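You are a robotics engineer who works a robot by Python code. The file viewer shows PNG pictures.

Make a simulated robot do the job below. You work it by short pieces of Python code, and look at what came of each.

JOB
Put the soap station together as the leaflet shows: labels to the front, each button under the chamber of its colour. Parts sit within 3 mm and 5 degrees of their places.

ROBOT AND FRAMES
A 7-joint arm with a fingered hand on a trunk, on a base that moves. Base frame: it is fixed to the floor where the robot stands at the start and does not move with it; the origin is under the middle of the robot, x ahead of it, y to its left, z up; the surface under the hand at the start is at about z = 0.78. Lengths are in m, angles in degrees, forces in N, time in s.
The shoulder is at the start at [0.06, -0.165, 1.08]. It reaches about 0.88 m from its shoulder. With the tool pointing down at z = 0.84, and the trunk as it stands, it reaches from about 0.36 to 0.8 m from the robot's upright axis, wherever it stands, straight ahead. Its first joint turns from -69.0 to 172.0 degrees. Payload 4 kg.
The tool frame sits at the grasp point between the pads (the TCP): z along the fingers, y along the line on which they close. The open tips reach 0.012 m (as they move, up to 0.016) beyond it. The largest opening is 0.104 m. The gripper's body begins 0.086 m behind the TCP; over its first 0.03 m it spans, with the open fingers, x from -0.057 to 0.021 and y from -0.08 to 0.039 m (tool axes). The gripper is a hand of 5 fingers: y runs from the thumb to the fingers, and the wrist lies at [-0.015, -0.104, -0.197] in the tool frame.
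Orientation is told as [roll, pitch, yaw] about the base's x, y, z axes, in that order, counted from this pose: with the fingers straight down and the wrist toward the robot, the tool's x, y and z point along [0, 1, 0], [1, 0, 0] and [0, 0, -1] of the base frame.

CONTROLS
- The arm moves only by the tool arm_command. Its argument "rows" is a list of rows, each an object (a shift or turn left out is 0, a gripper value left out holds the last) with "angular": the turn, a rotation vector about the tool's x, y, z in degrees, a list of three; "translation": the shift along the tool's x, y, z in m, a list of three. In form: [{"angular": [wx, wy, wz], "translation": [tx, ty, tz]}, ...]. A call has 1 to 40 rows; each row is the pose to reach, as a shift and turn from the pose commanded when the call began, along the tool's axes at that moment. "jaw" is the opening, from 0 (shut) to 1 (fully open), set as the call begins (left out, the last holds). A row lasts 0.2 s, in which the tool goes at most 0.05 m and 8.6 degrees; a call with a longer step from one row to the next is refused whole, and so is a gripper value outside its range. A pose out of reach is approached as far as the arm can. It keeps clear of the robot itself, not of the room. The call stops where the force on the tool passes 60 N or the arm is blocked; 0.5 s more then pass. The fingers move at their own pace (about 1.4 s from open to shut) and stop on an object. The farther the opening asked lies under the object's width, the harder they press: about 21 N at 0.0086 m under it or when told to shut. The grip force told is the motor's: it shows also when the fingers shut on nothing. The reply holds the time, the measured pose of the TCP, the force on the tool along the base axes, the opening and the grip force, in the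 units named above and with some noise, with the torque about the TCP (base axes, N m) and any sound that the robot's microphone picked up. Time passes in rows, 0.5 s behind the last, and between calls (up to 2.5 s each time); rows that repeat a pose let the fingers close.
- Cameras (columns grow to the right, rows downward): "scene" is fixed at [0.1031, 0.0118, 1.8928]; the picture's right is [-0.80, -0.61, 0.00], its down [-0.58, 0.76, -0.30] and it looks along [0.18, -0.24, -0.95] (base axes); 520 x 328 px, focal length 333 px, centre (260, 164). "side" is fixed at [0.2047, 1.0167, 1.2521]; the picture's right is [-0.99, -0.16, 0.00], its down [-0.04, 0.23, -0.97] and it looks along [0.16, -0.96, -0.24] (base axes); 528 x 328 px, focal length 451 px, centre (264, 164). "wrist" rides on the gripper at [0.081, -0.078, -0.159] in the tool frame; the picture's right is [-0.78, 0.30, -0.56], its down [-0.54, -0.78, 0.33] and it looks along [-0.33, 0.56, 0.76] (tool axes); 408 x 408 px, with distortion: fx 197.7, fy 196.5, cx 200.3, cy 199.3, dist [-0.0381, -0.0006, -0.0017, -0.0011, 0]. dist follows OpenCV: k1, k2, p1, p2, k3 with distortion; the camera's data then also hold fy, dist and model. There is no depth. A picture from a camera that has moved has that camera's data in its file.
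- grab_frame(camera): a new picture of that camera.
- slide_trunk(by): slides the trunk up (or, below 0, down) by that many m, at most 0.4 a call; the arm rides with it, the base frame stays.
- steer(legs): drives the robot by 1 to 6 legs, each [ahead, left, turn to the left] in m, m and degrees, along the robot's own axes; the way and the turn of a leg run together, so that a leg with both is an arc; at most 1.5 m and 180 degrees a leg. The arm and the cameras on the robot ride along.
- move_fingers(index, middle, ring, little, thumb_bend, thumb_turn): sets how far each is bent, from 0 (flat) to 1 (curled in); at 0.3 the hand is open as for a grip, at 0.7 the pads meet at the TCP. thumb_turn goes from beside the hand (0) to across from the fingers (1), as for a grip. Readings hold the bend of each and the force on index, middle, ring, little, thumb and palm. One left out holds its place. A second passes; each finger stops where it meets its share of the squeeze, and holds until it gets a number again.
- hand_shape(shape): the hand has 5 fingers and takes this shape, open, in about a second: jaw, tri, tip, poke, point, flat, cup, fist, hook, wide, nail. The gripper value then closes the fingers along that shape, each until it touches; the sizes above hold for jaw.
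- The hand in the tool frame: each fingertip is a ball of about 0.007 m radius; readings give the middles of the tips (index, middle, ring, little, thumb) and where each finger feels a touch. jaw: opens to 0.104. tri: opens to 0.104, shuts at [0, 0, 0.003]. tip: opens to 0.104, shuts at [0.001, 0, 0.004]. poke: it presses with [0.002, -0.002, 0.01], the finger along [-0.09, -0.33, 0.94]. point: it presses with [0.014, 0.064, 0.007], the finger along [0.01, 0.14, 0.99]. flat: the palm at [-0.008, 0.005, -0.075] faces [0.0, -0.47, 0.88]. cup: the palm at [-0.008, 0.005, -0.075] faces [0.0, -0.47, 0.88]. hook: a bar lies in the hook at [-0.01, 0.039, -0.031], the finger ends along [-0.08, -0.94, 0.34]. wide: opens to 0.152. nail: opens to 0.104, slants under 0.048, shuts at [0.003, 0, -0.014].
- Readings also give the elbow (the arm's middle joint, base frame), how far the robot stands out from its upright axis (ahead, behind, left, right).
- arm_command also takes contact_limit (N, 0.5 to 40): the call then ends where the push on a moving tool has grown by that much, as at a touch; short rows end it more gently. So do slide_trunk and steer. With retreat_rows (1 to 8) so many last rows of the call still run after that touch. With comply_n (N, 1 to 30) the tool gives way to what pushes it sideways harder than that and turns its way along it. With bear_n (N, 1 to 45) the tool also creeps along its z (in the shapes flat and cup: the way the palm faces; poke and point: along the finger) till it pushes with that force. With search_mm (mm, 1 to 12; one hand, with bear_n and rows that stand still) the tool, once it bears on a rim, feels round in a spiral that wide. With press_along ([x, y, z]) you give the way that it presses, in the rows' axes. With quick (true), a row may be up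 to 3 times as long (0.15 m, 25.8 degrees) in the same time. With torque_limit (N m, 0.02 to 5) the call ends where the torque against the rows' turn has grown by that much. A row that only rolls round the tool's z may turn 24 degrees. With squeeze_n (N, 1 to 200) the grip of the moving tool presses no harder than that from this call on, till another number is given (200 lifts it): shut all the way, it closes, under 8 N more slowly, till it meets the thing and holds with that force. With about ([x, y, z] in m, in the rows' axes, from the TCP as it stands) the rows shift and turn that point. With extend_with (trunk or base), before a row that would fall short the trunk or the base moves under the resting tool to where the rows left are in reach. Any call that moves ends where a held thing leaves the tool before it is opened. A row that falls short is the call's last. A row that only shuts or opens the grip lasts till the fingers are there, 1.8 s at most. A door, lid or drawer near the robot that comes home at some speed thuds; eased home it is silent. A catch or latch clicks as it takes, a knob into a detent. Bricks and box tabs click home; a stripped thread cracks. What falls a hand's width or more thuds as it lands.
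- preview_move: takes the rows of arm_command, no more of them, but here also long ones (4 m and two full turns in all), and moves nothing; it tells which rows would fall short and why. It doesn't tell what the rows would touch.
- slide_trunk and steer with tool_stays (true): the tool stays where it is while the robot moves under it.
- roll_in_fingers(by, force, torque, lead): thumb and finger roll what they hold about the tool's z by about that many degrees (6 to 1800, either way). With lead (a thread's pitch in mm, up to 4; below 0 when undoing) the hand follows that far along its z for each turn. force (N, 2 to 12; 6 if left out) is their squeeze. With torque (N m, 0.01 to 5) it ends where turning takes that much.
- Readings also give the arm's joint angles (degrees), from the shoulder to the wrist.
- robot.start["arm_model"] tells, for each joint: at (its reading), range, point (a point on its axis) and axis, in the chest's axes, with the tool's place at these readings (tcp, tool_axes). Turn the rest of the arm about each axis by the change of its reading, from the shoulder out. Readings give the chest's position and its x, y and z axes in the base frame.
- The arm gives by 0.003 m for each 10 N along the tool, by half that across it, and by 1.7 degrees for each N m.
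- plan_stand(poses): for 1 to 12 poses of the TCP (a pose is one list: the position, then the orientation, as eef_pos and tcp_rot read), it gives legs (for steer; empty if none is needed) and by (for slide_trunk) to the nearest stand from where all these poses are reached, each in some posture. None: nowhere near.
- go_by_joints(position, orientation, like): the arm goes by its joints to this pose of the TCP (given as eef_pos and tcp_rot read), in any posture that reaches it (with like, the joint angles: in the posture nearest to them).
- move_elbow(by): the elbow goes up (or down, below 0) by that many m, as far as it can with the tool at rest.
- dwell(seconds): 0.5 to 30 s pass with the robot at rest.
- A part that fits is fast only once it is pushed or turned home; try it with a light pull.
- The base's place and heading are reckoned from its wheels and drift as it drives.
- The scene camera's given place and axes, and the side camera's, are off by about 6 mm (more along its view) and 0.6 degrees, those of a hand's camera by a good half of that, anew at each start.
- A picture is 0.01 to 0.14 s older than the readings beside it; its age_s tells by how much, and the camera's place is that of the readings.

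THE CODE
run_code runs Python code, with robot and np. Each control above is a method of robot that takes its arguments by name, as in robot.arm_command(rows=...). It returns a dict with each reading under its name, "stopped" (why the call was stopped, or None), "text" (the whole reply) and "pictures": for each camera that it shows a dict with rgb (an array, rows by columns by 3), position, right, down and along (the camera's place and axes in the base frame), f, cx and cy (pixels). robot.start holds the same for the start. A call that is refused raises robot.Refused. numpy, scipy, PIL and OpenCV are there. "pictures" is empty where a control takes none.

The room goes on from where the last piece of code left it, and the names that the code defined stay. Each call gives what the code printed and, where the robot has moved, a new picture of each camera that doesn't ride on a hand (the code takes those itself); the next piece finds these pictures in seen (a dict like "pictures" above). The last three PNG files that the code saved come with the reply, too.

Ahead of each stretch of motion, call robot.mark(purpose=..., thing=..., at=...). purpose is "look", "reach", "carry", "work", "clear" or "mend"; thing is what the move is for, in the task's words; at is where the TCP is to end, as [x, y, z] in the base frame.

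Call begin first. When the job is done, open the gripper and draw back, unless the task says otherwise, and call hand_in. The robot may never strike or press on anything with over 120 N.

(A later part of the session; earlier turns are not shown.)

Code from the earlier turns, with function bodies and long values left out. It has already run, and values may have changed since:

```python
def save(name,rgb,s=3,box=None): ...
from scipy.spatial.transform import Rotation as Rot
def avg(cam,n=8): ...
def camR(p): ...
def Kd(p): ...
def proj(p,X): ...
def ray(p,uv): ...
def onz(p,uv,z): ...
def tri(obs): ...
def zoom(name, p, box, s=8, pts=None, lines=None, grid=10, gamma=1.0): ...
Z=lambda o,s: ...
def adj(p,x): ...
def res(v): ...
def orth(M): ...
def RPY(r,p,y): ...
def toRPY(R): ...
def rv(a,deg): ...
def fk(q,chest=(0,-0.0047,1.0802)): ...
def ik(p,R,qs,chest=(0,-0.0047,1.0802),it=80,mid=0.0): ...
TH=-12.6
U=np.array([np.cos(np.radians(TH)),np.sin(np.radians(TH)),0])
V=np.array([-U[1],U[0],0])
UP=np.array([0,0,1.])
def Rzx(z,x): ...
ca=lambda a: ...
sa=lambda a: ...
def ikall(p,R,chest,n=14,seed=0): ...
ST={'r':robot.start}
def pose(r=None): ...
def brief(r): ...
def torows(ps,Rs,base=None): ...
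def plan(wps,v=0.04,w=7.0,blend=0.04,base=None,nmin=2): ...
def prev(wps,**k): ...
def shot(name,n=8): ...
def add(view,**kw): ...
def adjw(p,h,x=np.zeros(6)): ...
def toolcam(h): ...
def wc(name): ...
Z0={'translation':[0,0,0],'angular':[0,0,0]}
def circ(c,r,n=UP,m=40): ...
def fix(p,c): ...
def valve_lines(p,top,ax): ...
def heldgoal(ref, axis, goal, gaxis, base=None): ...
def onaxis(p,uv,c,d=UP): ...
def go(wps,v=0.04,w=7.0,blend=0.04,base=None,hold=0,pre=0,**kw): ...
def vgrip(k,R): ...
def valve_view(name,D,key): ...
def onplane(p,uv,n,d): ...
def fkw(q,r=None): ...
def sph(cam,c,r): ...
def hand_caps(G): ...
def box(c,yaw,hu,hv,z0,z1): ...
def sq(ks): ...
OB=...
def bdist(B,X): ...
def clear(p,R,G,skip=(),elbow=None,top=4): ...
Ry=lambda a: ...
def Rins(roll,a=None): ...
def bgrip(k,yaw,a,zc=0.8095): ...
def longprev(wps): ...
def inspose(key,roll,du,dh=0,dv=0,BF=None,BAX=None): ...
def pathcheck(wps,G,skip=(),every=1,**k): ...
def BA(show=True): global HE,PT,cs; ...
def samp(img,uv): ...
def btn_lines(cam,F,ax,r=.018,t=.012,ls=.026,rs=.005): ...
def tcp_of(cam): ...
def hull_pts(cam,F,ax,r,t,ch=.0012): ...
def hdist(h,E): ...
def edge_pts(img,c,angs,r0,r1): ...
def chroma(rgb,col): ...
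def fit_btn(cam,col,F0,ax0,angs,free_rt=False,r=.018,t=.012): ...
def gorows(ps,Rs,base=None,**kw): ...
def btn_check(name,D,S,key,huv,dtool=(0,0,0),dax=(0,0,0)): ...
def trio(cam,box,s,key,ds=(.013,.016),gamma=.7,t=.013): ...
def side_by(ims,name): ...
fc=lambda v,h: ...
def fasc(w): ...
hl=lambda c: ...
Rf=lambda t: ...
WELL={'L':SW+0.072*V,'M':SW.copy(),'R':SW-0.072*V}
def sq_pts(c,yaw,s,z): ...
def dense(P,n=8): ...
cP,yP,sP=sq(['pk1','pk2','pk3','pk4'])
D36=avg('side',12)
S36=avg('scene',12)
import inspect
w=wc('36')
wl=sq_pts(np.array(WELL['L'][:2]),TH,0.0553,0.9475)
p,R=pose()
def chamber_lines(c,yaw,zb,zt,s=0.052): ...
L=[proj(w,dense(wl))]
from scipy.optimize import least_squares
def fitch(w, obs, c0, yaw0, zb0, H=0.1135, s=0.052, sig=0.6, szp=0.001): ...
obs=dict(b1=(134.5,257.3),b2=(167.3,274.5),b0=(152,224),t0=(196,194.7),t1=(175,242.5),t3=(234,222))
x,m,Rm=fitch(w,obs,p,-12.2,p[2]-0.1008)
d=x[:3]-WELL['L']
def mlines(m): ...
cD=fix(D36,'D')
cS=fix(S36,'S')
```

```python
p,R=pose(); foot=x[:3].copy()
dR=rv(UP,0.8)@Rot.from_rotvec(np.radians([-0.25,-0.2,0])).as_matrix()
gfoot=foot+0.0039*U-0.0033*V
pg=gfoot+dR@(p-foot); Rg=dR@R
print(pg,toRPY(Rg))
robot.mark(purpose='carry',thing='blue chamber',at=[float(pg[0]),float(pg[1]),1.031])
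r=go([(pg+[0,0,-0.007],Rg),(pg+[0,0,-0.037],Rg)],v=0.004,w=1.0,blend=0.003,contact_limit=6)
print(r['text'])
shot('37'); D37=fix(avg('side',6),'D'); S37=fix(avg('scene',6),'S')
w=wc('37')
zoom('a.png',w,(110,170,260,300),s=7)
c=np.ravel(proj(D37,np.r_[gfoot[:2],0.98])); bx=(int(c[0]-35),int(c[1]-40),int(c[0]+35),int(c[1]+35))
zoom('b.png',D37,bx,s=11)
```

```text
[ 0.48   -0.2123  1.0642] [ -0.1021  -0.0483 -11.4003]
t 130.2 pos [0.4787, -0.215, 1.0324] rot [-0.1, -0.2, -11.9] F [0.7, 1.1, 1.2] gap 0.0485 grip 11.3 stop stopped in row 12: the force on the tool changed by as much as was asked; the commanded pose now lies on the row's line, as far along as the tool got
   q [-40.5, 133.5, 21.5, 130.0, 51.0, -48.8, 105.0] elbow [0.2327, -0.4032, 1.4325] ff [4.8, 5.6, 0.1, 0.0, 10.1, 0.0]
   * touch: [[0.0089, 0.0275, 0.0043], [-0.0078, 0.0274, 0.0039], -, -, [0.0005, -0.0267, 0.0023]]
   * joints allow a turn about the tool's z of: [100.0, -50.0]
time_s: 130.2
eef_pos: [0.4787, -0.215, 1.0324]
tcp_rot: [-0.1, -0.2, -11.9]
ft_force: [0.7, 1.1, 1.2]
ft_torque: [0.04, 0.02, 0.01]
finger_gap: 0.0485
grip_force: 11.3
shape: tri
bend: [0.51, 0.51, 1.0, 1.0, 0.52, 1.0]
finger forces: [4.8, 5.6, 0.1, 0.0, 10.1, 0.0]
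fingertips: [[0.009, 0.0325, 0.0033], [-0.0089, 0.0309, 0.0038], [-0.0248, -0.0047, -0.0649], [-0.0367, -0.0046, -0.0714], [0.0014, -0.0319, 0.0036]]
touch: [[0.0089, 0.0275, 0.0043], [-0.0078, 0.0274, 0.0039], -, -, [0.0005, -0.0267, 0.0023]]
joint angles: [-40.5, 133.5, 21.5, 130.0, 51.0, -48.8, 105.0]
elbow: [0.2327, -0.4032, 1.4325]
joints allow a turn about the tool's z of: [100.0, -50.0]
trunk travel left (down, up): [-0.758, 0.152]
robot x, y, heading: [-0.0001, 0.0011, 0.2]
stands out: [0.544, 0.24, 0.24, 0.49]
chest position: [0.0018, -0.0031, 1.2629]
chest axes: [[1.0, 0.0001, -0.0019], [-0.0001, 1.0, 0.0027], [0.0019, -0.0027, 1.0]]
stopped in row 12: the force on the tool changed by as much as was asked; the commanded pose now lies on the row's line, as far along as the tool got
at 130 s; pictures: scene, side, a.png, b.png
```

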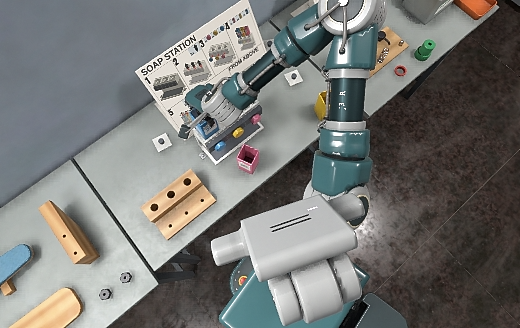

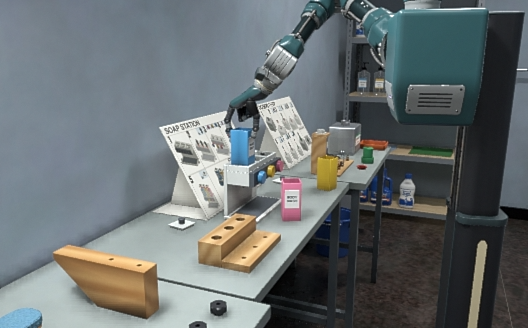

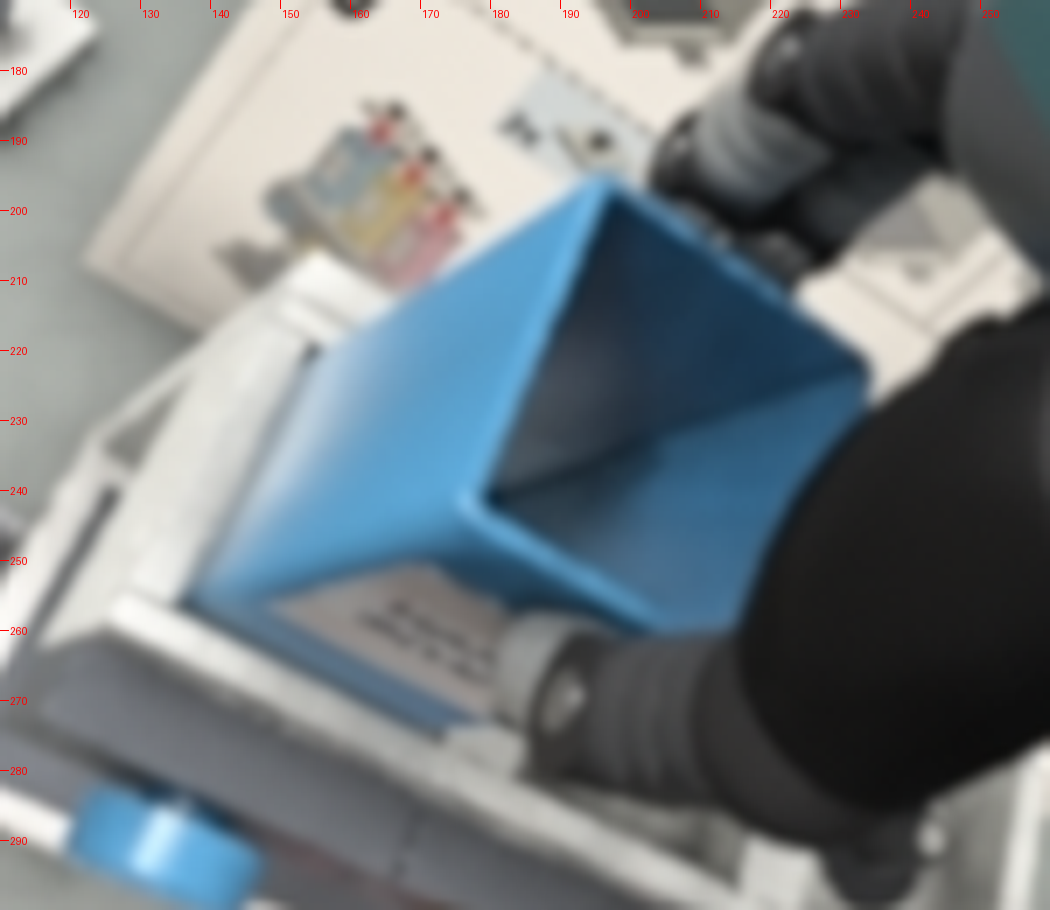

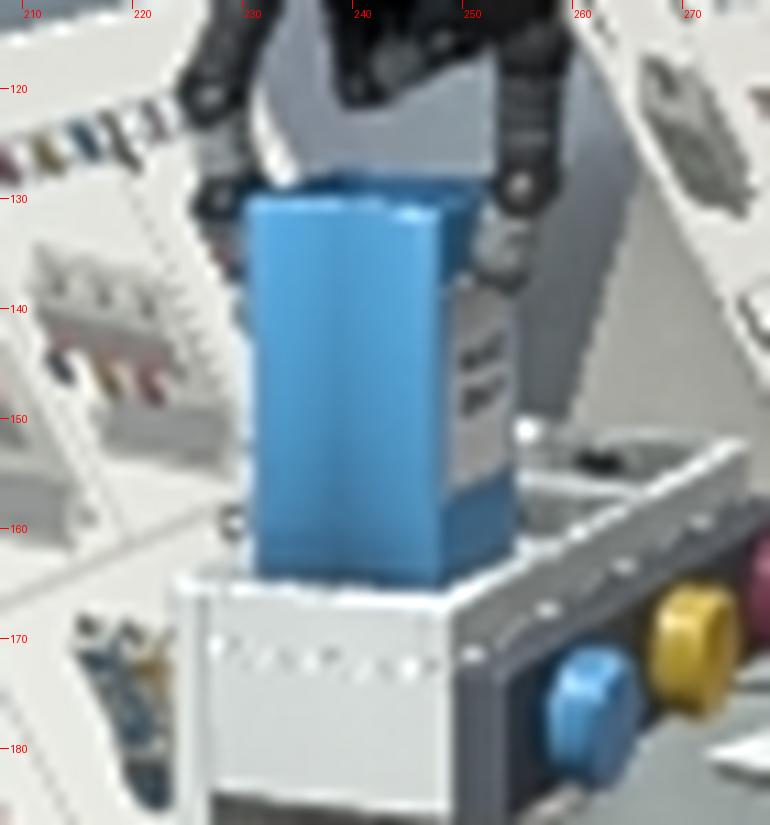

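```python
p,R=pose()
robot.mark(purpose='work',thing='blue chamber',at=[float(p[0]),float(p[1]),1.028])
rows=[{'translation':[0,0,0.002*(i+1)]} for i in range(5)]
r=brief(robot.arm_command(rows=rows,contact_limit=15))
print(r['text'])
shot('38'); D38=fix(avg('side',6),'D')
side_by([zoom(None,D37,bx,s=9),zoom(None,D38,bx,s=9)],'b.png')
zoom('a.png',wc('38'),(110,170,260,300),s=7)
```

```text
t 131.5 pos [0.4795, -0.2135, 1.027] rot [-0.3, -0.3, -11.6] F [0.3, -0.4, 14.4] gap 0.049 grip 12.9 stop None
   q [-41.8, 133.7, 21.9, 129.7, 49.8, -49.0, 105.7] elbow [0.2377, -0.4049, 1.4297] ff [6.6, 7.2, 0.0, 0.1, 14.1, 0.0]
   * touch: [[0.0091, 0.0271, 0.004], [-0.0092, 0.0273, 0.0029], -, -, [0.0011, -0.0271, 0.0029]]
   * joints allow a turn about the tool's z of: [100.0, -190.0]
time_s: 131.5
eef_pos: [0.4795, -0.2135, 1.027]
tcp_rot: [-0.3, -0.3, -11.6]
ft_force: [0.3, -0.4, 14.4]
ft_torque: [0.0, -0.01, -0.02]
finger_gap: 0.049
grip_force: 12.9
shape: tri
bend: [0.51, 0.52, 1.0, 1.0, 0.5, 1.0]
finger forces: [6.6, 7.2, 0.0, 0.1, 14.1, 0.0]
fingertips: [[0.009, 0.0325, 0.0033], [-0.0084, 0.0312, 0.0027], [-0.0248, -0.0047, -0.0649], [-0.0367, -0.0046, -0.0714], [0.0014, -0.0319, 0.0036]]
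touch: [[0.0091, 0.0271, 0.004], [-0.0092, 0.0273, 0.0029], -, -, [0.0011, -0.0271, 0.0029]]
joint angles: [-41.8, 133.7, 21.9, 129.7, 49.8, -49.0, 105.7]
elbow: [0.2377, -0.4049, 1.4297]
joints allow a turn about the tool's z of: [100.0, -190.0]
trunk travel left (down, up): [-0.758, 0.152]
robot x, y, heading: [-0.0001, 0.0011, 0.2]
stands out: [0.544, 0.24, 0.24, 0.488]
chest position: [0.0014, -0.0024, 1.2636]
chest axes: [[1.0, -0.0002, -0.0006], [0.0002, 1.0, 0.0023], [0.0006, -0.0023, 1.0]]
at 132 s; pictures: scene, side, b.png, a.png
```

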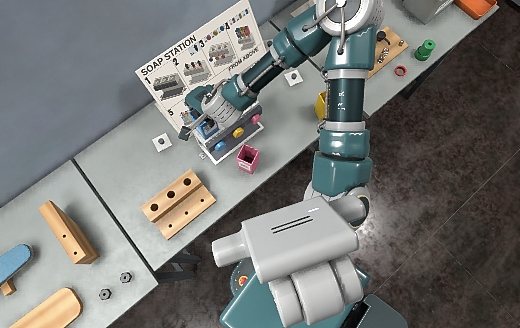

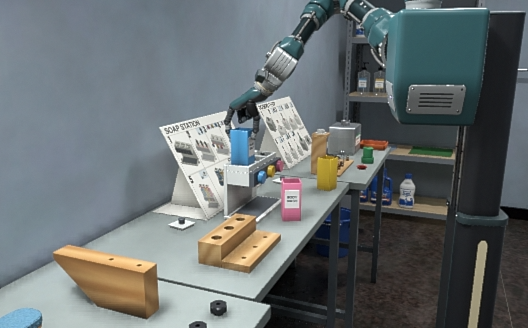

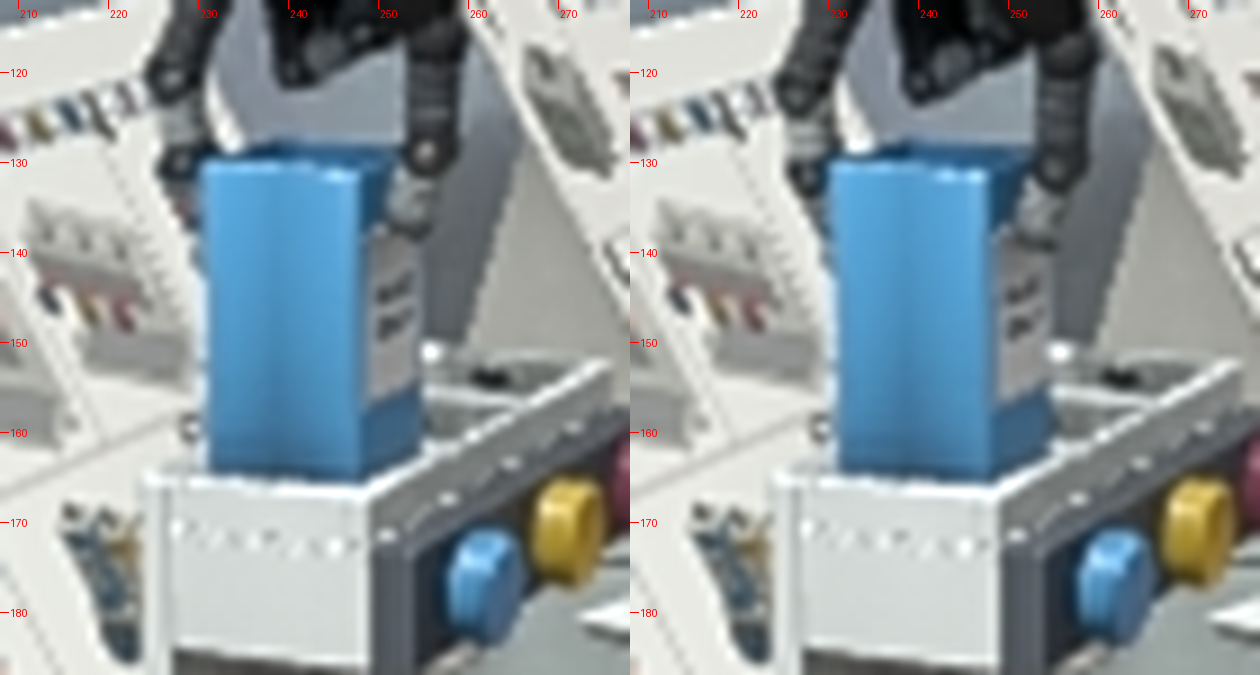

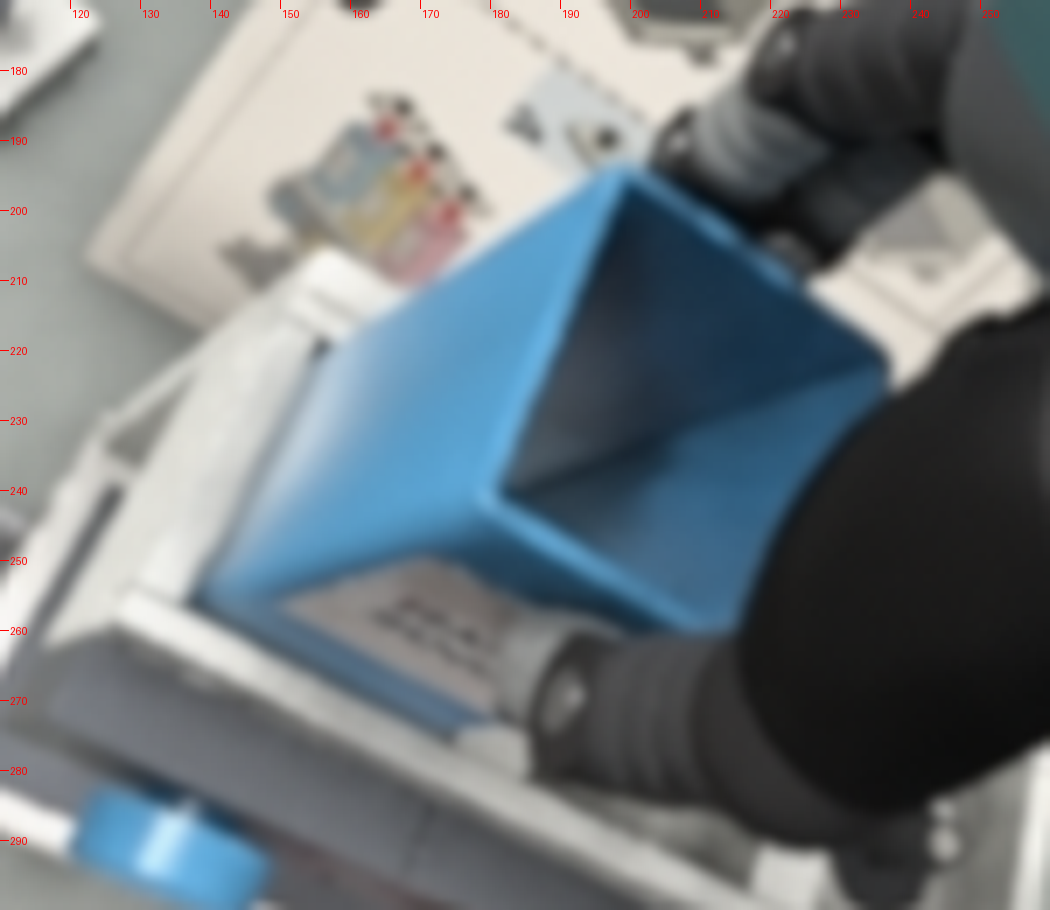

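```python
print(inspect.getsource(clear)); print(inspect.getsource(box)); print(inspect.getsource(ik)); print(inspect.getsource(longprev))
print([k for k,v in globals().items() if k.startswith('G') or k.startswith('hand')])
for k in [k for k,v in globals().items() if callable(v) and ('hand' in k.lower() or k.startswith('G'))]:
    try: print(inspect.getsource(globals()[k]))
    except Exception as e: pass
for k,v in OB.items(): print(k,v)
L=chamber_lines(WELL['L'][:2],TH,0.9475,1.044,0.0515)
side_by([zoom(None,D38,bx,s=9),zoom(None,D38,bx,s=9,lines=[proj(D38,l) for l in L])],'b.png')
```

```text
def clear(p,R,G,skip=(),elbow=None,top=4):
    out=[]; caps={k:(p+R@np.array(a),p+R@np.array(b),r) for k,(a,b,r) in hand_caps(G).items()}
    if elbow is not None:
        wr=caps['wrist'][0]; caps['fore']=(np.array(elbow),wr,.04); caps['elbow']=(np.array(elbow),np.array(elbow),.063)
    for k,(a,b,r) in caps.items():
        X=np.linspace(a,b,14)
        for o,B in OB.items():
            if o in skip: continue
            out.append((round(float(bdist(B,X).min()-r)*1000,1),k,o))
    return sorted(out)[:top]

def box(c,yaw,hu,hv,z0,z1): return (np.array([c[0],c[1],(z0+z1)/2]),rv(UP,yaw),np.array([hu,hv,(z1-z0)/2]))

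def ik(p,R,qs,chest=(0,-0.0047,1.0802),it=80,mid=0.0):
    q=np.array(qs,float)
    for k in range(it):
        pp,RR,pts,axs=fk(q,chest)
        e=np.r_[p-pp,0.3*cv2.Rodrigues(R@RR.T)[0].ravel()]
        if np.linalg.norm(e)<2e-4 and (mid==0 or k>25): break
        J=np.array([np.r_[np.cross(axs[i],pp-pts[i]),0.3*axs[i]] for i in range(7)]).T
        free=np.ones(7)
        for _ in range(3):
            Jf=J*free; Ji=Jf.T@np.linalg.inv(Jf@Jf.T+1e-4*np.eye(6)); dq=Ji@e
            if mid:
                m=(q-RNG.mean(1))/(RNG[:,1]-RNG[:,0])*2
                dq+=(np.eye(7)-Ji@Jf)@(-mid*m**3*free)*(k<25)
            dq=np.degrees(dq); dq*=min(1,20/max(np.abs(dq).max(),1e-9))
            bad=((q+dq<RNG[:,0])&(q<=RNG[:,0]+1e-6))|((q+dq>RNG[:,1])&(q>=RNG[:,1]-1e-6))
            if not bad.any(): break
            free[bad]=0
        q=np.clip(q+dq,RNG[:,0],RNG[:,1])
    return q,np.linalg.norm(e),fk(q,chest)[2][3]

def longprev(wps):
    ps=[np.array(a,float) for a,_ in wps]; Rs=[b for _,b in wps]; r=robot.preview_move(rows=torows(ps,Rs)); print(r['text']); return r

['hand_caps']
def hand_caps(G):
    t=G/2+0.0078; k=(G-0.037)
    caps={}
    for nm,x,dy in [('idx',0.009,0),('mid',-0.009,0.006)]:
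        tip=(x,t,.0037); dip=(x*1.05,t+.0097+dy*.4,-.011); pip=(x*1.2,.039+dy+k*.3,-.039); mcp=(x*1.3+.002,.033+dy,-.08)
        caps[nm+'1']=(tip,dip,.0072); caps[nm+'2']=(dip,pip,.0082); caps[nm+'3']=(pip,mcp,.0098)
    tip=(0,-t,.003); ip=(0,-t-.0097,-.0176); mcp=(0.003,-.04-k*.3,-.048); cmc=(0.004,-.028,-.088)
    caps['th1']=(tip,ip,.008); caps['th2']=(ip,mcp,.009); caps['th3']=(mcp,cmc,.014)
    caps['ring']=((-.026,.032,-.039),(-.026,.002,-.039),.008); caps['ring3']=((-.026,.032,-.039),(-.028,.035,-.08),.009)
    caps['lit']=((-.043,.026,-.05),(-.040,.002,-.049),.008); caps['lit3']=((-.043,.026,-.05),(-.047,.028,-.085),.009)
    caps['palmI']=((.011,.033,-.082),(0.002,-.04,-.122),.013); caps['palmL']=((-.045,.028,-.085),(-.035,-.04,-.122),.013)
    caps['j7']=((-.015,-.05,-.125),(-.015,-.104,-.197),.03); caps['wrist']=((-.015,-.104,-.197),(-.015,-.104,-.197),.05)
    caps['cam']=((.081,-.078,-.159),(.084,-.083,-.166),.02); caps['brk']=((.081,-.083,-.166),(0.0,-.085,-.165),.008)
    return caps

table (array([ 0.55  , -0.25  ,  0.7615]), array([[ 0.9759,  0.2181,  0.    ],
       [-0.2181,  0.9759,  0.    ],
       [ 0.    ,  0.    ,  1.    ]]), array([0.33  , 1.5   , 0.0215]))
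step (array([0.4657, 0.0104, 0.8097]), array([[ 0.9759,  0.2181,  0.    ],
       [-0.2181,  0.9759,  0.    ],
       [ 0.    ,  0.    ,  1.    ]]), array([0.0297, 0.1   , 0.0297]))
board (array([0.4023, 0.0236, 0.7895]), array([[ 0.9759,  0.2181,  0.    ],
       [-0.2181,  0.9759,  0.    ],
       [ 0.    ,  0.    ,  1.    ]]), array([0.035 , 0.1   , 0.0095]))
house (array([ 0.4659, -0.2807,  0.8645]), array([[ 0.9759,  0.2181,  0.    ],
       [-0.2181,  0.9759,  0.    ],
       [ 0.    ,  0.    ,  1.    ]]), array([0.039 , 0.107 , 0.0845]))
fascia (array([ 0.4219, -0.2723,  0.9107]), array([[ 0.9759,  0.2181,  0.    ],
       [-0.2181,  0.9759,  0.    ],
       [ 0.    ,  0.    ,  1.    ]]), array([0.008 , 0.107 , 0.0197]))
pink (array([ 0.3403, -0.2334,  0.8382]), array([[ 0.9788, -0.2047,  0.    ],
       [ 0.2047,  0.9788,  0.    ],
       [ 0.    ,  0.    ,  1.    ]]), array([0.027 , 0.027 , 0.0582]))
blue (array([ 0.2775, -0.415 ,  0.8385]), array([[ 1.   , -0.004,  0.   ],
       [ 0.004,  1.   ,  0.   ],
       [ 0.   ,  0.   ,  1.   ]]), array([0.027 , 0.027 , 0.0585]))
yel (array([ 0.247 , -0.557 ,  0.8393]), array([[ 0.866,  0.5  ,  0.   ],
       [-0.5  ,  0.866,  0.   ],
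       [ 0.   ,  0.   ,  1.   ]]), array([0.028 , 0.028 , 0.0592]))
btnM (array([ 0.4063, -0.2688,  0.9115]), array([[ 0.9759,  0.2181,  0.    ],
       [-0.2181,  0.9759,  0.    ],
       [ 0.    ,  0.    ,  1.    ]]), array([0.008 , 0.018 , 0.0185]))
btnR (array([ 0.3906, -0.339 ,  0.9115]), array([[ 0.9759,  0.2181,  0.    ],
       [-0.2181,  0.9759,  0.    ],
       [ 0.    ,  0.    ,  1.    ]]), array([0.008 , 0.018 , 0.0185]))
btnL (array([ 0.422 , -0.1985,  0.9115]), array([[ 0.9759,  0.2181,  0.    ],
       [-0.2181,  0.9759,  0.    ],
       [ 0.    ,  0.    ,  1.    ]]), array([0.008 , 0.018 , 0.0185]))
at 132 s; pictures: b.png
```

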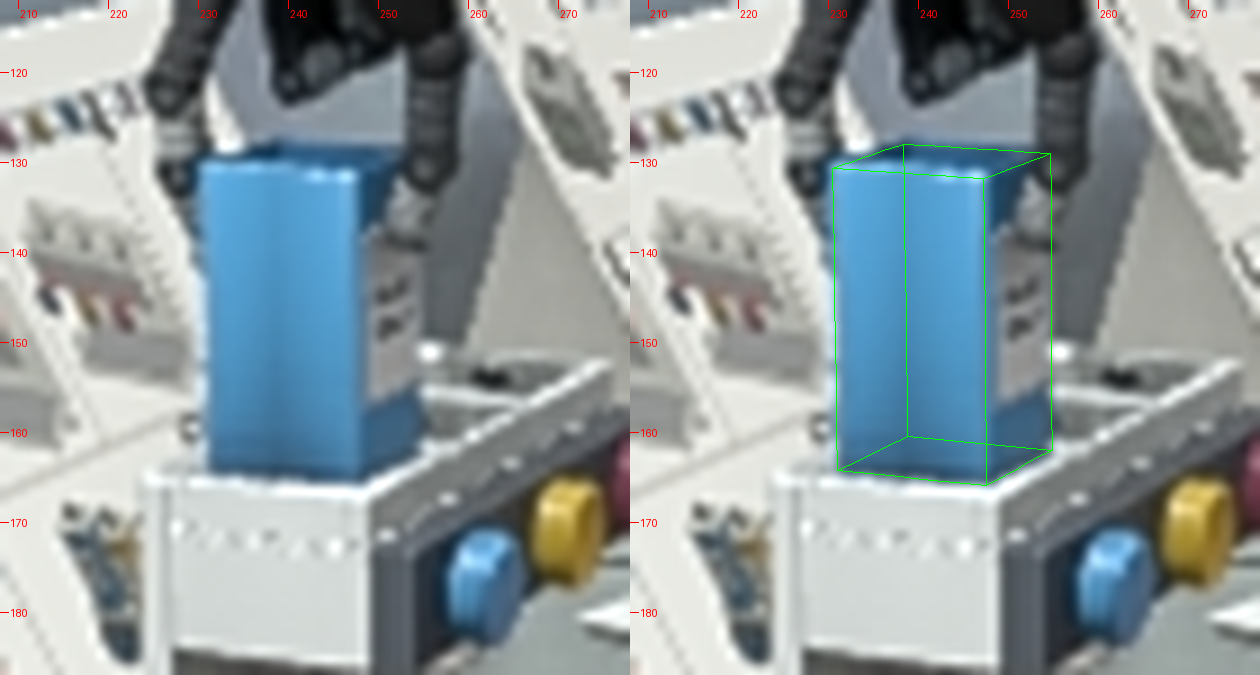

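```python
OB['blue']=box(WELL['L'],TH,0.026,0.026,0.93,1.0455)
a=np.array([0.528,-0.369,0.782]); b=np.array([0.675,-0.4005,1.05]); e3=(b-a)/np.linalg.norm(b-a); e2=V-(V@e3)*e3; e2/=np.linalg.norm(e2); e1=np.cross(e2,e3)
OB['leaf']=((a+b)/2,np.c_[e1,e2,e3],np.array([0.003,0.212,np.linalg.norm(b-a)/2]))
p,R=pose()
cP=np.array(cP); print(cP,yP)
Rp=RPY(0,0,yP)
for G in (0.071,0.065): print(G,clear(np.r_[cP[:2],0.882],Rp,G,skip=('pink',),top=6))
wps=[(np.r_[p[:2],1.072],R),([0.385,-0.25,1.072],RPY(0,0,24)),([0.342,-0.24,0.975],RPY(0,0,20)),(np.r_[cP[:2],0.925],Rp)]
pathcheck(wps,0.071,v=0.04,w=7,blend=[0.012,0.04,0.03])
ps,Rs=plan(wps,0.04,7,[0.012,0.04,0.03])
sh=np.array([0.06,-0.165,1.262])
print([round(float(np.linalg.norm(a+b@[-.015,-.104,-.197]-sh)),3) for a,b in zip(ps,Rs)])
print(robot.preview_move(rows=torows(ps,Rs))['text'])
```

```text
[ 0.3403 -0.2334  0.8955] 11.853656746971168
0.071 [(8.0, 'mid3', 'btnM'), (9.6, 'mid2', 'btnM'), (11.9, 'idx2', 'btnL'), (11.9, 'mid1', 'btnM'), (12.9, 'idx1', 'btnL'), (13.1, 'mid3', 'btnL')]
0.065 [(8.3, 'mid3', 'btnM'), (9.9, 'mid2', 'btnM'), (12.5, 'mid1', 'btnM'), (13.8, 'lit3', 'btnM'), (14.5, 'mid3', 'btnL'), (14.5, 'ring3', 'btnM')]
0 [ 0.48  -0.214  1.042] [-40. 130.  23. 130.  53. -50. 101.] 0.0 [ 0.22 -0.42  1.43] [(7.0, 'th1', 'blue'), (12.2, 'idx1', 'blue')]
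1 [ 0.476 -0.215  1.07 ] [-35. 128.  24. 131.  59. -52.  95.] 0.0 [ 0.2  -0.42  1.43] [(19.1, 'idx1', 'blue'), (19.4, 'mid1', 'blue')]
2 [ 0.463 -0.22   1.072] [-32. 123.  22. 133.  59. -50.  85.] 0.0 [ 0.18 -0.44  1.42] [(16.0, 'idx1', 'blue'), (16.5, 'mid1', 'blue')]
3 [ 0.446 -0.227  1.072] [-26. 117.  17. 135.  60. -47.  75.] 0.0 [ 0.15 -0.46  1.4 ] [(15.7, 'idx1', 'blue'), (15.8, 'mid1', 'blue')]
4 [ 0.429 -0.233  1.072] [-18. 111.  10. 136.  63. -46.  62.] 0.0 [ 0.12 -0.48  1.38] [(15.7, 'idx1', 'blue'), (15.7, 'mid1', 'blue')]
5 [ 0.412 -0.239  1.071] [ -5. 105.  -1. 137.  68. -46.  47.] 0.0 [ 0.09 -0.49  1.35] [(14.9, 'idx1', 'blue'), (15.5, 'mid1', 'blue')]
6 [ 0.398 -0.244  1.067] [ 10. 103. -17. 138.  74. -43.  35.] 0.0 [ 0.07 -0.49  1.34] [(12.7, 'mid1', 'blue'), (15.2, 'idx1', 'blue')]
7 [ 0.379 -0.247  1.052] [ 15. 108. -28. 139.  73. -36.  32.] 0.0 [ 0.05 -0.49  1.36] [(14.2, 'mid2', 'blue'), (14.7, 'mid1', 'blue')]
8 [ 0.362 -0.245  1.02 ] [ 16. 106. -36. 142.  59. -34.  41.] 0.0 [ 0.05 -0.49  1.35] [(21.9, 'mid2', 'blue'), (23.0, 'mid1', 'blue')]
9 [ 0.348 -0.241  0.986] [ 17. 103. -45. 143.  44. -35.  51.] 0.0 [ 0.06 -0.5   1.33] [(33.7, 'mid3', 'blue'), (35.3, 'mid2', 'blue')]
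10 [ 0.341 -0.237  0.956] [ 17.  98. -51. 143.  31. -39.  60.] 0.0 [ 0.06 -0.5   1.3 ] [(25.0, 'mid1', 'btnM'), (30.2, 'idx1', 'btnL')]
11 [ 0.341 -0.235  0.935] [ 16.  94. -53. 143.  24. -43.  66.] 0.0 [ 0.07 -0.5   1.28] [(15.4, 'mid1', 'btnM'), (17.1, 'mid2', 'btnM')]
12 [ 0.34  -0.233  0.925] [ 15.  92. -54. 142.  21. -45.  68.] 0.0 [ 0.07 -0.5   1.26] [(11.8, 'mid2', 'btnM'), (12.6, 'mid1', 'btnM')]
[0.317, 0.313, 0.303, 0.292, 0.284, 0.279, 0.277, 0.267, 0.253, 0.246, 0.246, 0.249, 0.252]
every row is in reach
fingertips at the last pose, as now bent (base frame): [[0.369, -0.218, 0.915], [0.373, -0.236, 0.916], [0.34, -0.259, 0.984], [0.342, -0.271, 0.99], [0.308, -0.239, 0.916]]
at 132 s; pictures: scene, side
```

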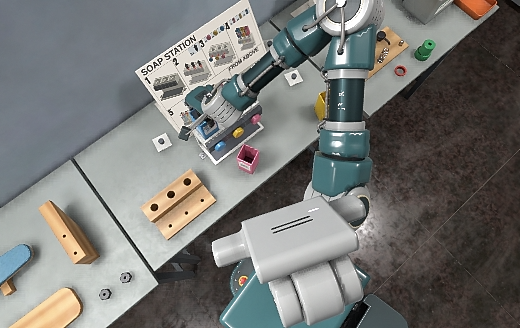

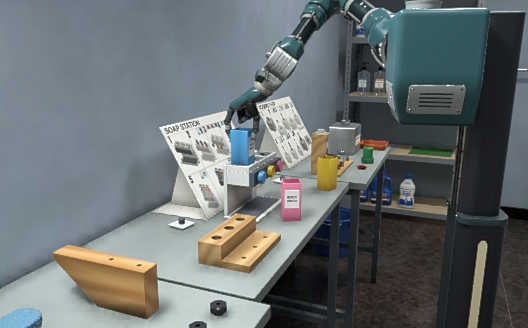

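```python
base=(np.array([0.48,-0.2123,1.0226]),Rg)
robot.mark(purpose='clear',thing='blue chamber',at=[0.48,-0.2125,1.076])
p0=np.array([0.48,-0.2125,1.0272])
wps=[(np.r_[p0[:2],1.078],Rg),([0.382,-0.252,1.076],RPY(0,0,28)),([0.341,-0.242,0.975],RPY(0,0,24)),(np.r_[cP[:2]+[-0.001,0],0.927],Rp)]
ps,Rs=plan(wps,0.04,7,[0.010,0.04,0.03],base=(p0,Rg))
ps=np.vstack([p0,ps]); Rs=np.concatenate([[Rg],Rs])
print([round(float(np.linalg.norm(a+b@[-.015,-.104,-.197]-sh)),3) for a,b in zip(ps,Rs)])
print(np.round(ps,3))
k=3
r=brief(robot.arm_command(rows=torows(ps[:k],Rs[:k],base),jaw=0.68)); ST['cmd']=(ps[k-1],Rs[k-1])
if not r['stopped']:
    robot.mark(purpose='reach',thing='pink chamber',at=[float(cP[0]),float(cP[1]),0.882])
    r=go(wps[1:],v=0.04,w=7,blend=[0.04,0.03],base=ST['cmd'])
    shot('39'); w=wc('39')
    L=chamber_lines(cP[:2],yP,0.782,0.8955,0.052)
    zoom('a.png',w,(90,150,290,350),s=5,lines=[proj(w,l) for l in L])
    zoom('b.png',w,(0,0,408,408),s=2.4,grid=50)
```

```text
[0.32, 0.319, 0.317, 0.307, 0.296, 0.288, 0.283, 0.281, 0.282, 0.266, 0.255, 0.25, 0.248, 0.249, 0.25]
[[ 0.48  -0.212  1.027]
 [ 0.48  -0.212  1.042]
 [ 0.48  -0.213  1.072]
 [ 0.466 -0.218  1.078]
 [ 0.45  -0.225  1.077]
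 [ 0.434 -0.231  1.077]
 [ 0.418 -0.238  1.077]
 [ 0.403 -0.243  1.074]
 [ 0.39  -0.247  1.069]
 [ 0.369 -0.249  1.043]
 [ 0.355 -0.245  1.009]
 [ 0.343 -0.241  0.974]
 [ 0.34  -0.237  0.949]
 [ 0.34  -0.235  0.934]
 [ 0.339 -0.233  0.927]]
t 132.6 pos [0.4781, -0.2141, 1.0717] rot [-0.4, 0.0, -11.7] F [1.1, -0.3, -0.4] gap 0.0654 grip 0.0 stop None
   q [-33.1, 133.2, 21.6, 130.4, 60.7, -49.1, 97.4] elbow [0.2058, -0.4078, 1.4528] ff [0.0, 0.1, 0.0, 0.1, 0.0, 0.1]
   * joints allow a turn about the tool's z of: [100.0, -30.0]
t 135.4 pos [0.3383, -0.2347, 0.9243] rot [0.0, 0.1, 11.7] F [0.5, 0.1, 0.4] gap 0.0694 grip 0.0 stop None
   q [9.3, 91.7, -47.8, 143.0, 20.7, -46.3, 68.8] elbow [0.0746, -0.5059, 1.2603] ff [0.1, 0.0, 0.0, 0.0, 0.0, 0.1]
   * joints allow a turn about the tool's z of: [0.0, -20.0]
at 135 s; pictures: scene, side, a.png, b.png
```

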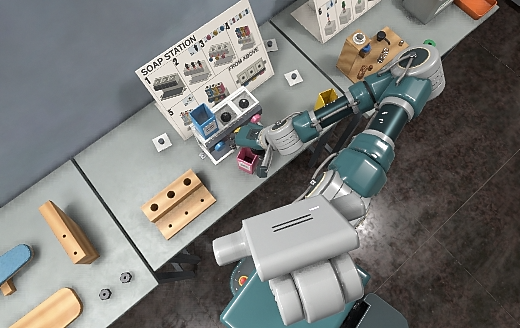

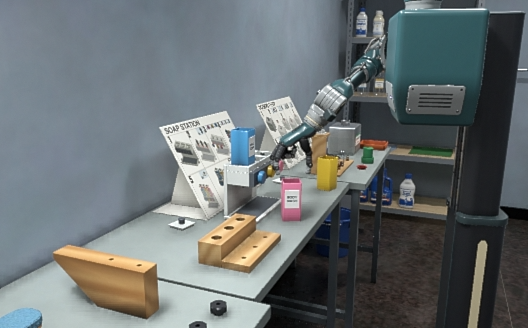

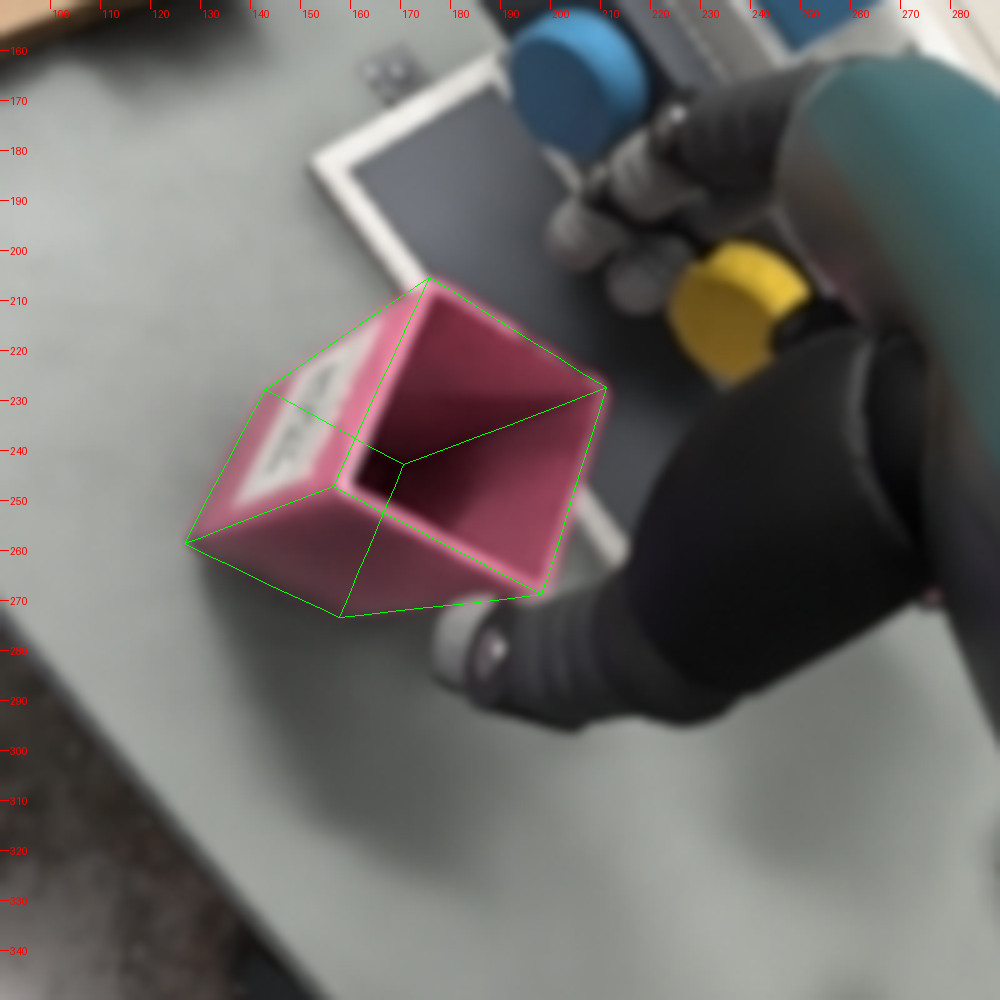

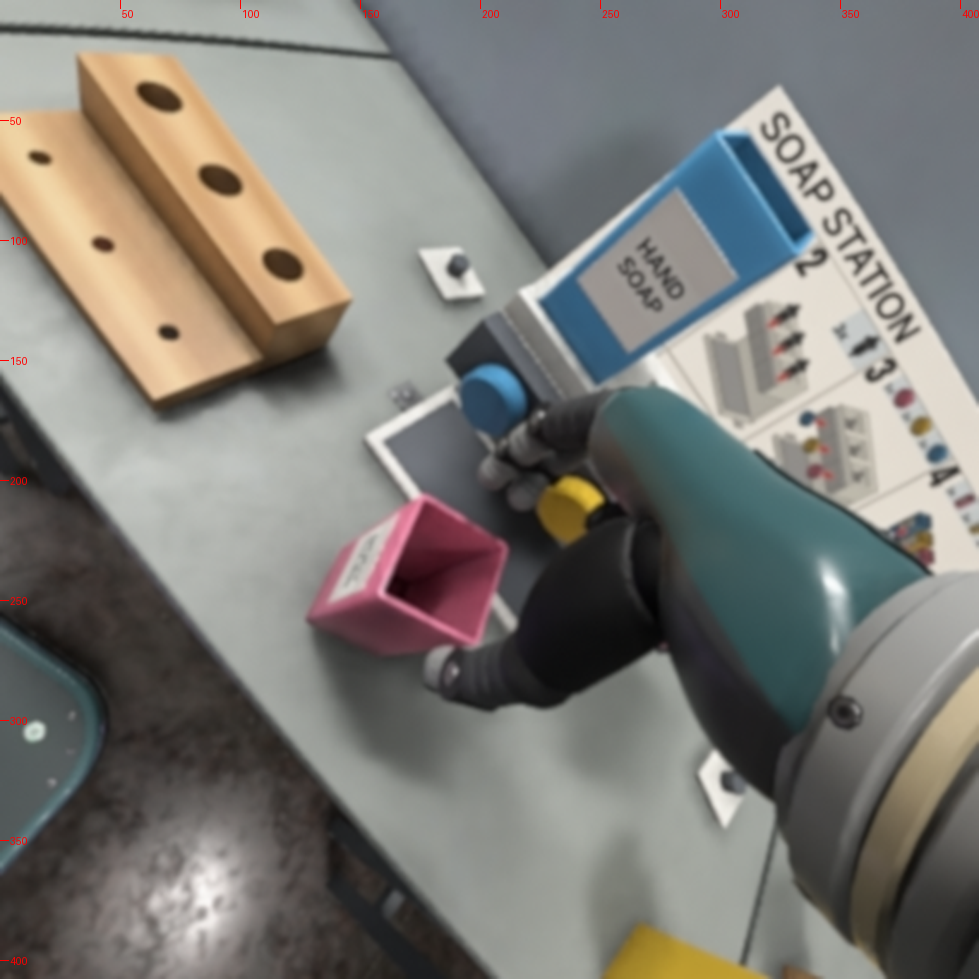

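```python
pg=np.r_[cP[:2]+[-0.0008,0.0],0.882]
r=go([(pg,Rp)],v=0.012,w=3,contact_limit=6)
if not r['stopped']:
    r=brief(robot.arm_command(rows=[Z0],jaw=0.42,squeeze_n=14))
    print(r['fingertips'])
    shot('40'); w=wc('40')
    zoom('a.png',w,(110,170,260,300),s=7,lines=[proj(w,l) for l in chamber_lines(cP[:2],yP,0.782,0.8955,0.052)])
```

```text
t 137.6 pos [0.3392, -0.2327, 0.8829] rot [0.0, 0.2, 11.8] F [-0.1, 0.2, 0.0] gap 0.0694 grip 0.1 stop None
   q [6.3, 85.7, -50.5, 138.1, 13.5, -45.6, 69.2] elbow [0.0741, -0.5054, 1.2219] ff [0.1, 0.0, 0.1, 0.1, 0.1, 0.0]
   * joints allow a turn about the tool's z of: [70.0, -20.0]
t 138.9 pos [0.3393, -0.2328, 0.8831] rot [0.0, 0.2, 11.8] F [-0.5, 0.1, 0.4] gap 0.0483 grip 13.0 stop None
   q [6.3, 85.7, -50.5, 138.1, 13.5, -45.6, 69.3] elbow [0.0741, -0.5054, 1.2219] ff [7.0, 6.4, 0.0, 0.1, 13.3, 0.0]
   * mean force: [0.11, -0.17, 0.07]
   * touch: [[0.0082, 0.0263, 0.0042], [-0.0085, 0.0267, 0.0037], -, -, [-0.0002, -0.0271, 0.0027]]
   * joints allow a turn about the tool's z of: [70.0, -20.0]
[[0.0082, 0.0301, 0.0039], [-0.0093, 0.031, 0.0032], [-0.0247, -0.0069, -0.062], [-0.0361, -0.0074, -0.0674], [-0.0009, -0.0326, 0.0026]]
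at 139 s; pictures: scene, side, a.png
```

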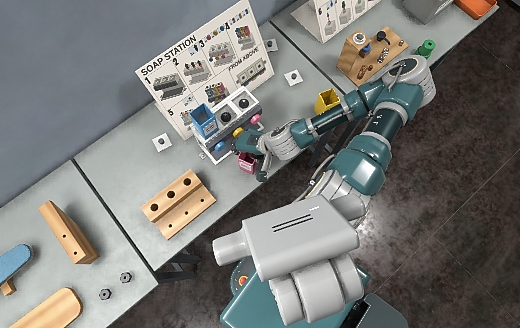

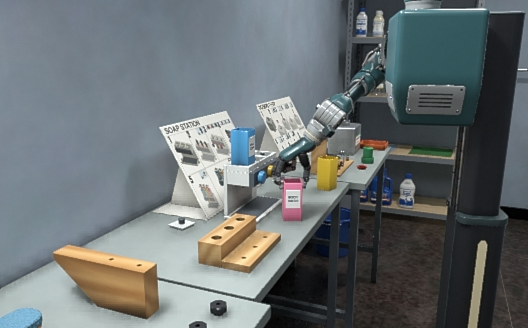

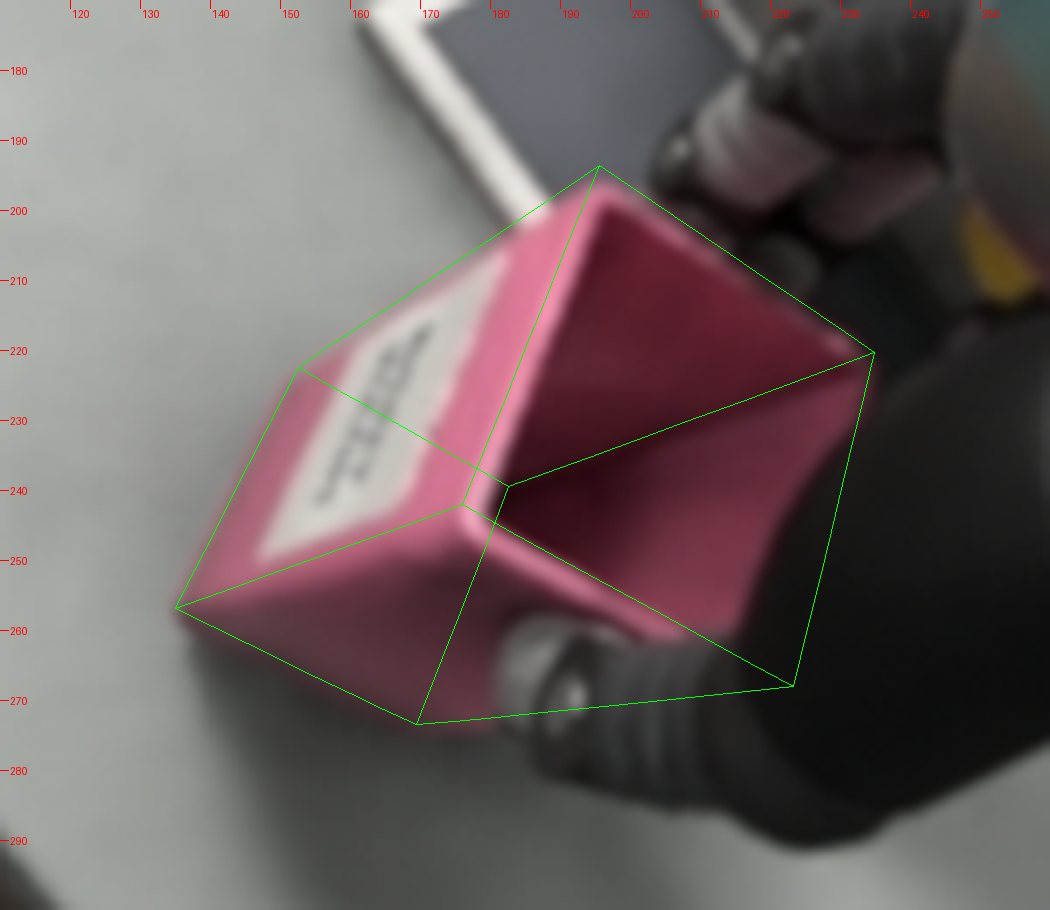

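```python
p,R=pose(); w=wc('40')
obs=dict(b1=(134.5,257.7),b2=(168.5,274.5),b0=(151.5,223.5),t0=(195.6,195.5),t1=(175.2,244.0),t3=(234.3,222.5))
x,m,Rm=fitch(w,obs,p,11.8,0.782)
footT=R.T@(x[:3]-p); RmT=R.T@Rm; print('foot in tool',footT, 'yaw rel',x[5]-11.8)
def heldclear(p,R,footT,skip=(),H=0.1135,s=0.052,top=2):
    c=p+R@footT; P=[]
    for a in (-1,0,1):
        for b in (-1,0,1):
            for h in np.linspace(0,H,8): P.append(c+R@[a*s/2,b*s/2,-h])
    P=np.array(P); return sorted((round(float(bdist(B,P).min())*1000,1),o) for o,B in OB.items() if o not in skip)[:top]
def check(wps,G,footT=None,skip=(),**k):
    ps,Rs=plan(wps,**k); q=np.array(ST['r']['joint angles'],float); ch=ST['r']['chest position']; sh=np.array(ch)+[0.06,-0.161,0]
    for i,(p,R) in enumerate(zip(ps,Rs)):
        q,e,el=ik(p,R,q,ch,mid=0.02)
        print(i,np.round(p,3),round(toRPY(R)[2]),np.round(q),round(e,3),round(float(np.linalg.norm(p+R@[-.015,-.104,-.197]-sh)),3),clear(p,R,G,skip=skip,elbow=el,top=1),heldclear(p,R,footT,skip) if footT is not None else '')
    print(robot.preview_move(rows=torows(ps,Rs,k.get('base')))['text'][:400])
RR=RPY(0,0,TH+90); pR=np.r_[WELL['R'][:2],0.9634]-RR@footT; print(pR)
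wps=[(p+[0,0,0.02]-0.004*U,R),([0.315,-0.305,0.97],RPY(0,0,42)),([0.325,-0.345,1.08],RPY(0,0,70)),(pR+[0,0,0.018],RR),(pR,RR)]
kw=dict(v=0.04,w=7.5,blend=[0.012,0.04,0.045,0.018])
check(wps,0.052,footT,skip=('pink',),**kw)
```

```text
fit [ 0.3385 -0.2333  0.7819  0.3261 -0.1041 11.5082  0.0516] res [-0.5  0.1 -0.3  0.1  0.8 -0.1 -0.3  0.1  0.2  0.1  0.1 -0.3 -0.1  0.2 -0.1 -0.4]
foot in tool [-0.0003 -0.0006  0.1012] yaw rel -0.2918020392950176
[ 0.4463 -0.3504  1.0646]
0 [ 0.336 -0.233  0.898] 12 [  7.  89. -50. 140.  15. -45.  70.] 0.0 0.264 [(13.7, 'mid3', 'btnM')] [(13.9, 'table'), (34.1, 'btnM')]
1 [ 0.332 -0.242  0.913] 16 [  8.  94. -50. 140.  18. -38.  68.] 0.0 0.262 [(16.3, 'mid2', 'btnM')] [(28.4, 'table'), (34.8, 'btnM')]
2 [ 0.328 -0.26   0.929] 23 [  7. 102. -50. 139.  23. -25.  61.] 0.0 0.269 [(21.4, 'mid2', 'btnM')] [(34.7, 'btnM'), (44.4, 'table')]
3 [ 0.323 -0.277  0.945] 31 [  4. 110. -48. 137.  30. -13.  52.] 0.0 0.28 [(32.7, 'mid2', 'btnM')] [(36.7, 'btnM'), (43.5, 'btnR')]
4 [ 0.319 -0.294  0.962] 38 [ -3. 119. -44. 134.  34.   1.  47.] 0.0 0.293 [(45.1, 'mid1', 'btnM')] [(37.8, 'btnR'), (41.9, 'btnM')]
5 [ 0.317 -0.308  0.984] 45 [ -7. 128. -43. 131.  32.  13.  47.] 0.0 0.308 [(61.8, 'mid1', 'btnM')] [(34.6, 'btnR'), (47.1, 'btnM')]
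6 [ 0.319 -0.32   1.011] 52 [ -9. 134. -42. 128.  26.  25.  50.] 0.0 0.325 [(82.2, 'mid1', 'btnR')] [(31.8, 'btnR'), (47.8, 'fascia')]
7 [ 0.321 -0.33   1.039] 60 [ -7. 138. -41. 124.  18.  34.  55.] 0.0 0.343 [(105.5, 'mid1', 'house')] [(29.8, 'btnR'), (45.4, 'fascia')]
8 [ 0.329 -0.339  1.063] 67 [ -6. 138. -39. 120.  11.  43.  59.] 0.0 0.365 [(110.1, 'mid2', 'blue')] [(38.0, 'btnR'), (48.6, 'fascia')]
9 [ 0.355 -0.346  1.079] 72 [ -7. 136. -33. 113.   4.  49.  65.] 0.0 0.395 [(102.8, 'mid2', 'blue')] [(39.2, 'house'), (48.0, 'btnR')]
10 [ 0.393 -0.348  1.081] 74 [-13. 132. -23. 106.  -1.  52.  70.] 0.0 0.428 [(86.9, 'mid2', 'blue')] [(31.3, 'house'), (49.8, 'fascia')]
11 [ 0.426 -0.35   1.082] 76 [-20. 129. -14.  99.  -5.  55.  74.] 0.0 0.457 [(80.8, 'mid2', 'blue')] [(32.0, 'house'), (50.5, 'fascia')]
12 [ 0.446 -0.35   1.076] 77 [-25. 127.  -7.  95.  -8.  57.  76.] 0.0 0.475 [(74.4, 'mid2', 'blue')] [(25.4, 'house'), (44.4, 'fascia')]
13 [ 0.446 -0.35   1.065] 77 [-26. 125.  -5.  95. -11.  56.  78.] 0.0 0.475 [(69.4, 'mid2', 'blue')] [(14.4, 'house'), (33.7, 'fascia')]
every row is in reach
fingertips at the last pose, as now bent (base frame): [[0.444, -0.318, 1.061], [0.461, -0.322, 1.062], [0.468, -0.363, 1.127], [0.478, -0.366, 1.133], [0.438, -0.383, 1.062]]
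at 139 s; pictures: scene, side
```

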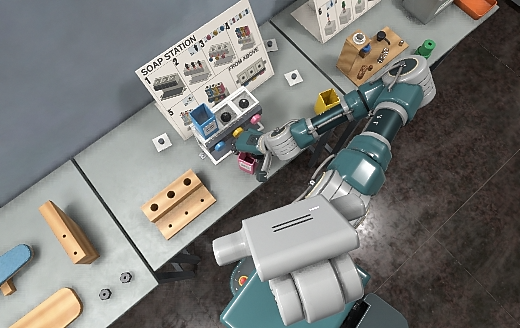

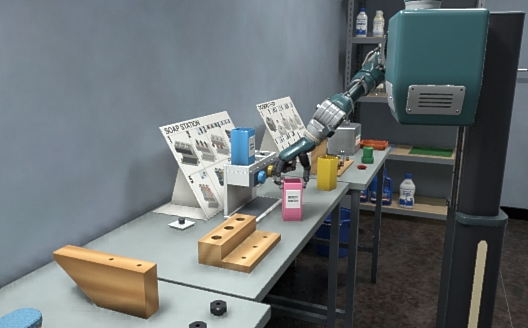

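```python
robot.mark(purpose='carry',thing='pink chamber',at=[float(pR[0]),float(pR[1]),1.032])
r=go(wps,**kw)
shot('41'); w=wc('41'); D41=fix(avg('side',6),'D'); S41=fix(avg('scene',6),'S')
p,R=pose(); c=p+R@footT; yaw=toRPY(R)[2]
wr=sq_pts(WELL['R'][:2],TH,0.0548,0.9475)
zoom('a.png',w,(110,170,260,300),s=7)
zoom('b.png',w,(110,170,260,300),s=7,lines=[proj(w,l) for l in [dense(wr)]+chamber_lines(c[:2],yaw,c[2],c[2]+0.1135,0.0516)])
zoom('c.png',w,(0,0,408,408),s=2.4,grid=50)
```

```text
t 142.2 pos [0.4467, -0.3509, 1.0653] rot [-0.5, 0.0, 77.1] F [-0.4, -0.2, -1.5] gap 0.0479 grip 10.3 stop None
   q [-26.5, 132.3, -11.6, 96.4, 0.5, 54.2, 69.3] elbow [0.1763, -0.4199, 1.4565] ff [5.1, 5.0, 0.1, 0.0, 10.3, 0.0]
   * touch: [[0.0089, 0.0259, 0.0038], [-0.0076, 0.0279, 0.0033], -, -, [0.0002, -0.0268, 0.0027]]
   * joints allow a turn about the tool's z of: [230.0, -360.0]
at 142 s; pictures: scene, side, a.png, b.png, c.png
```

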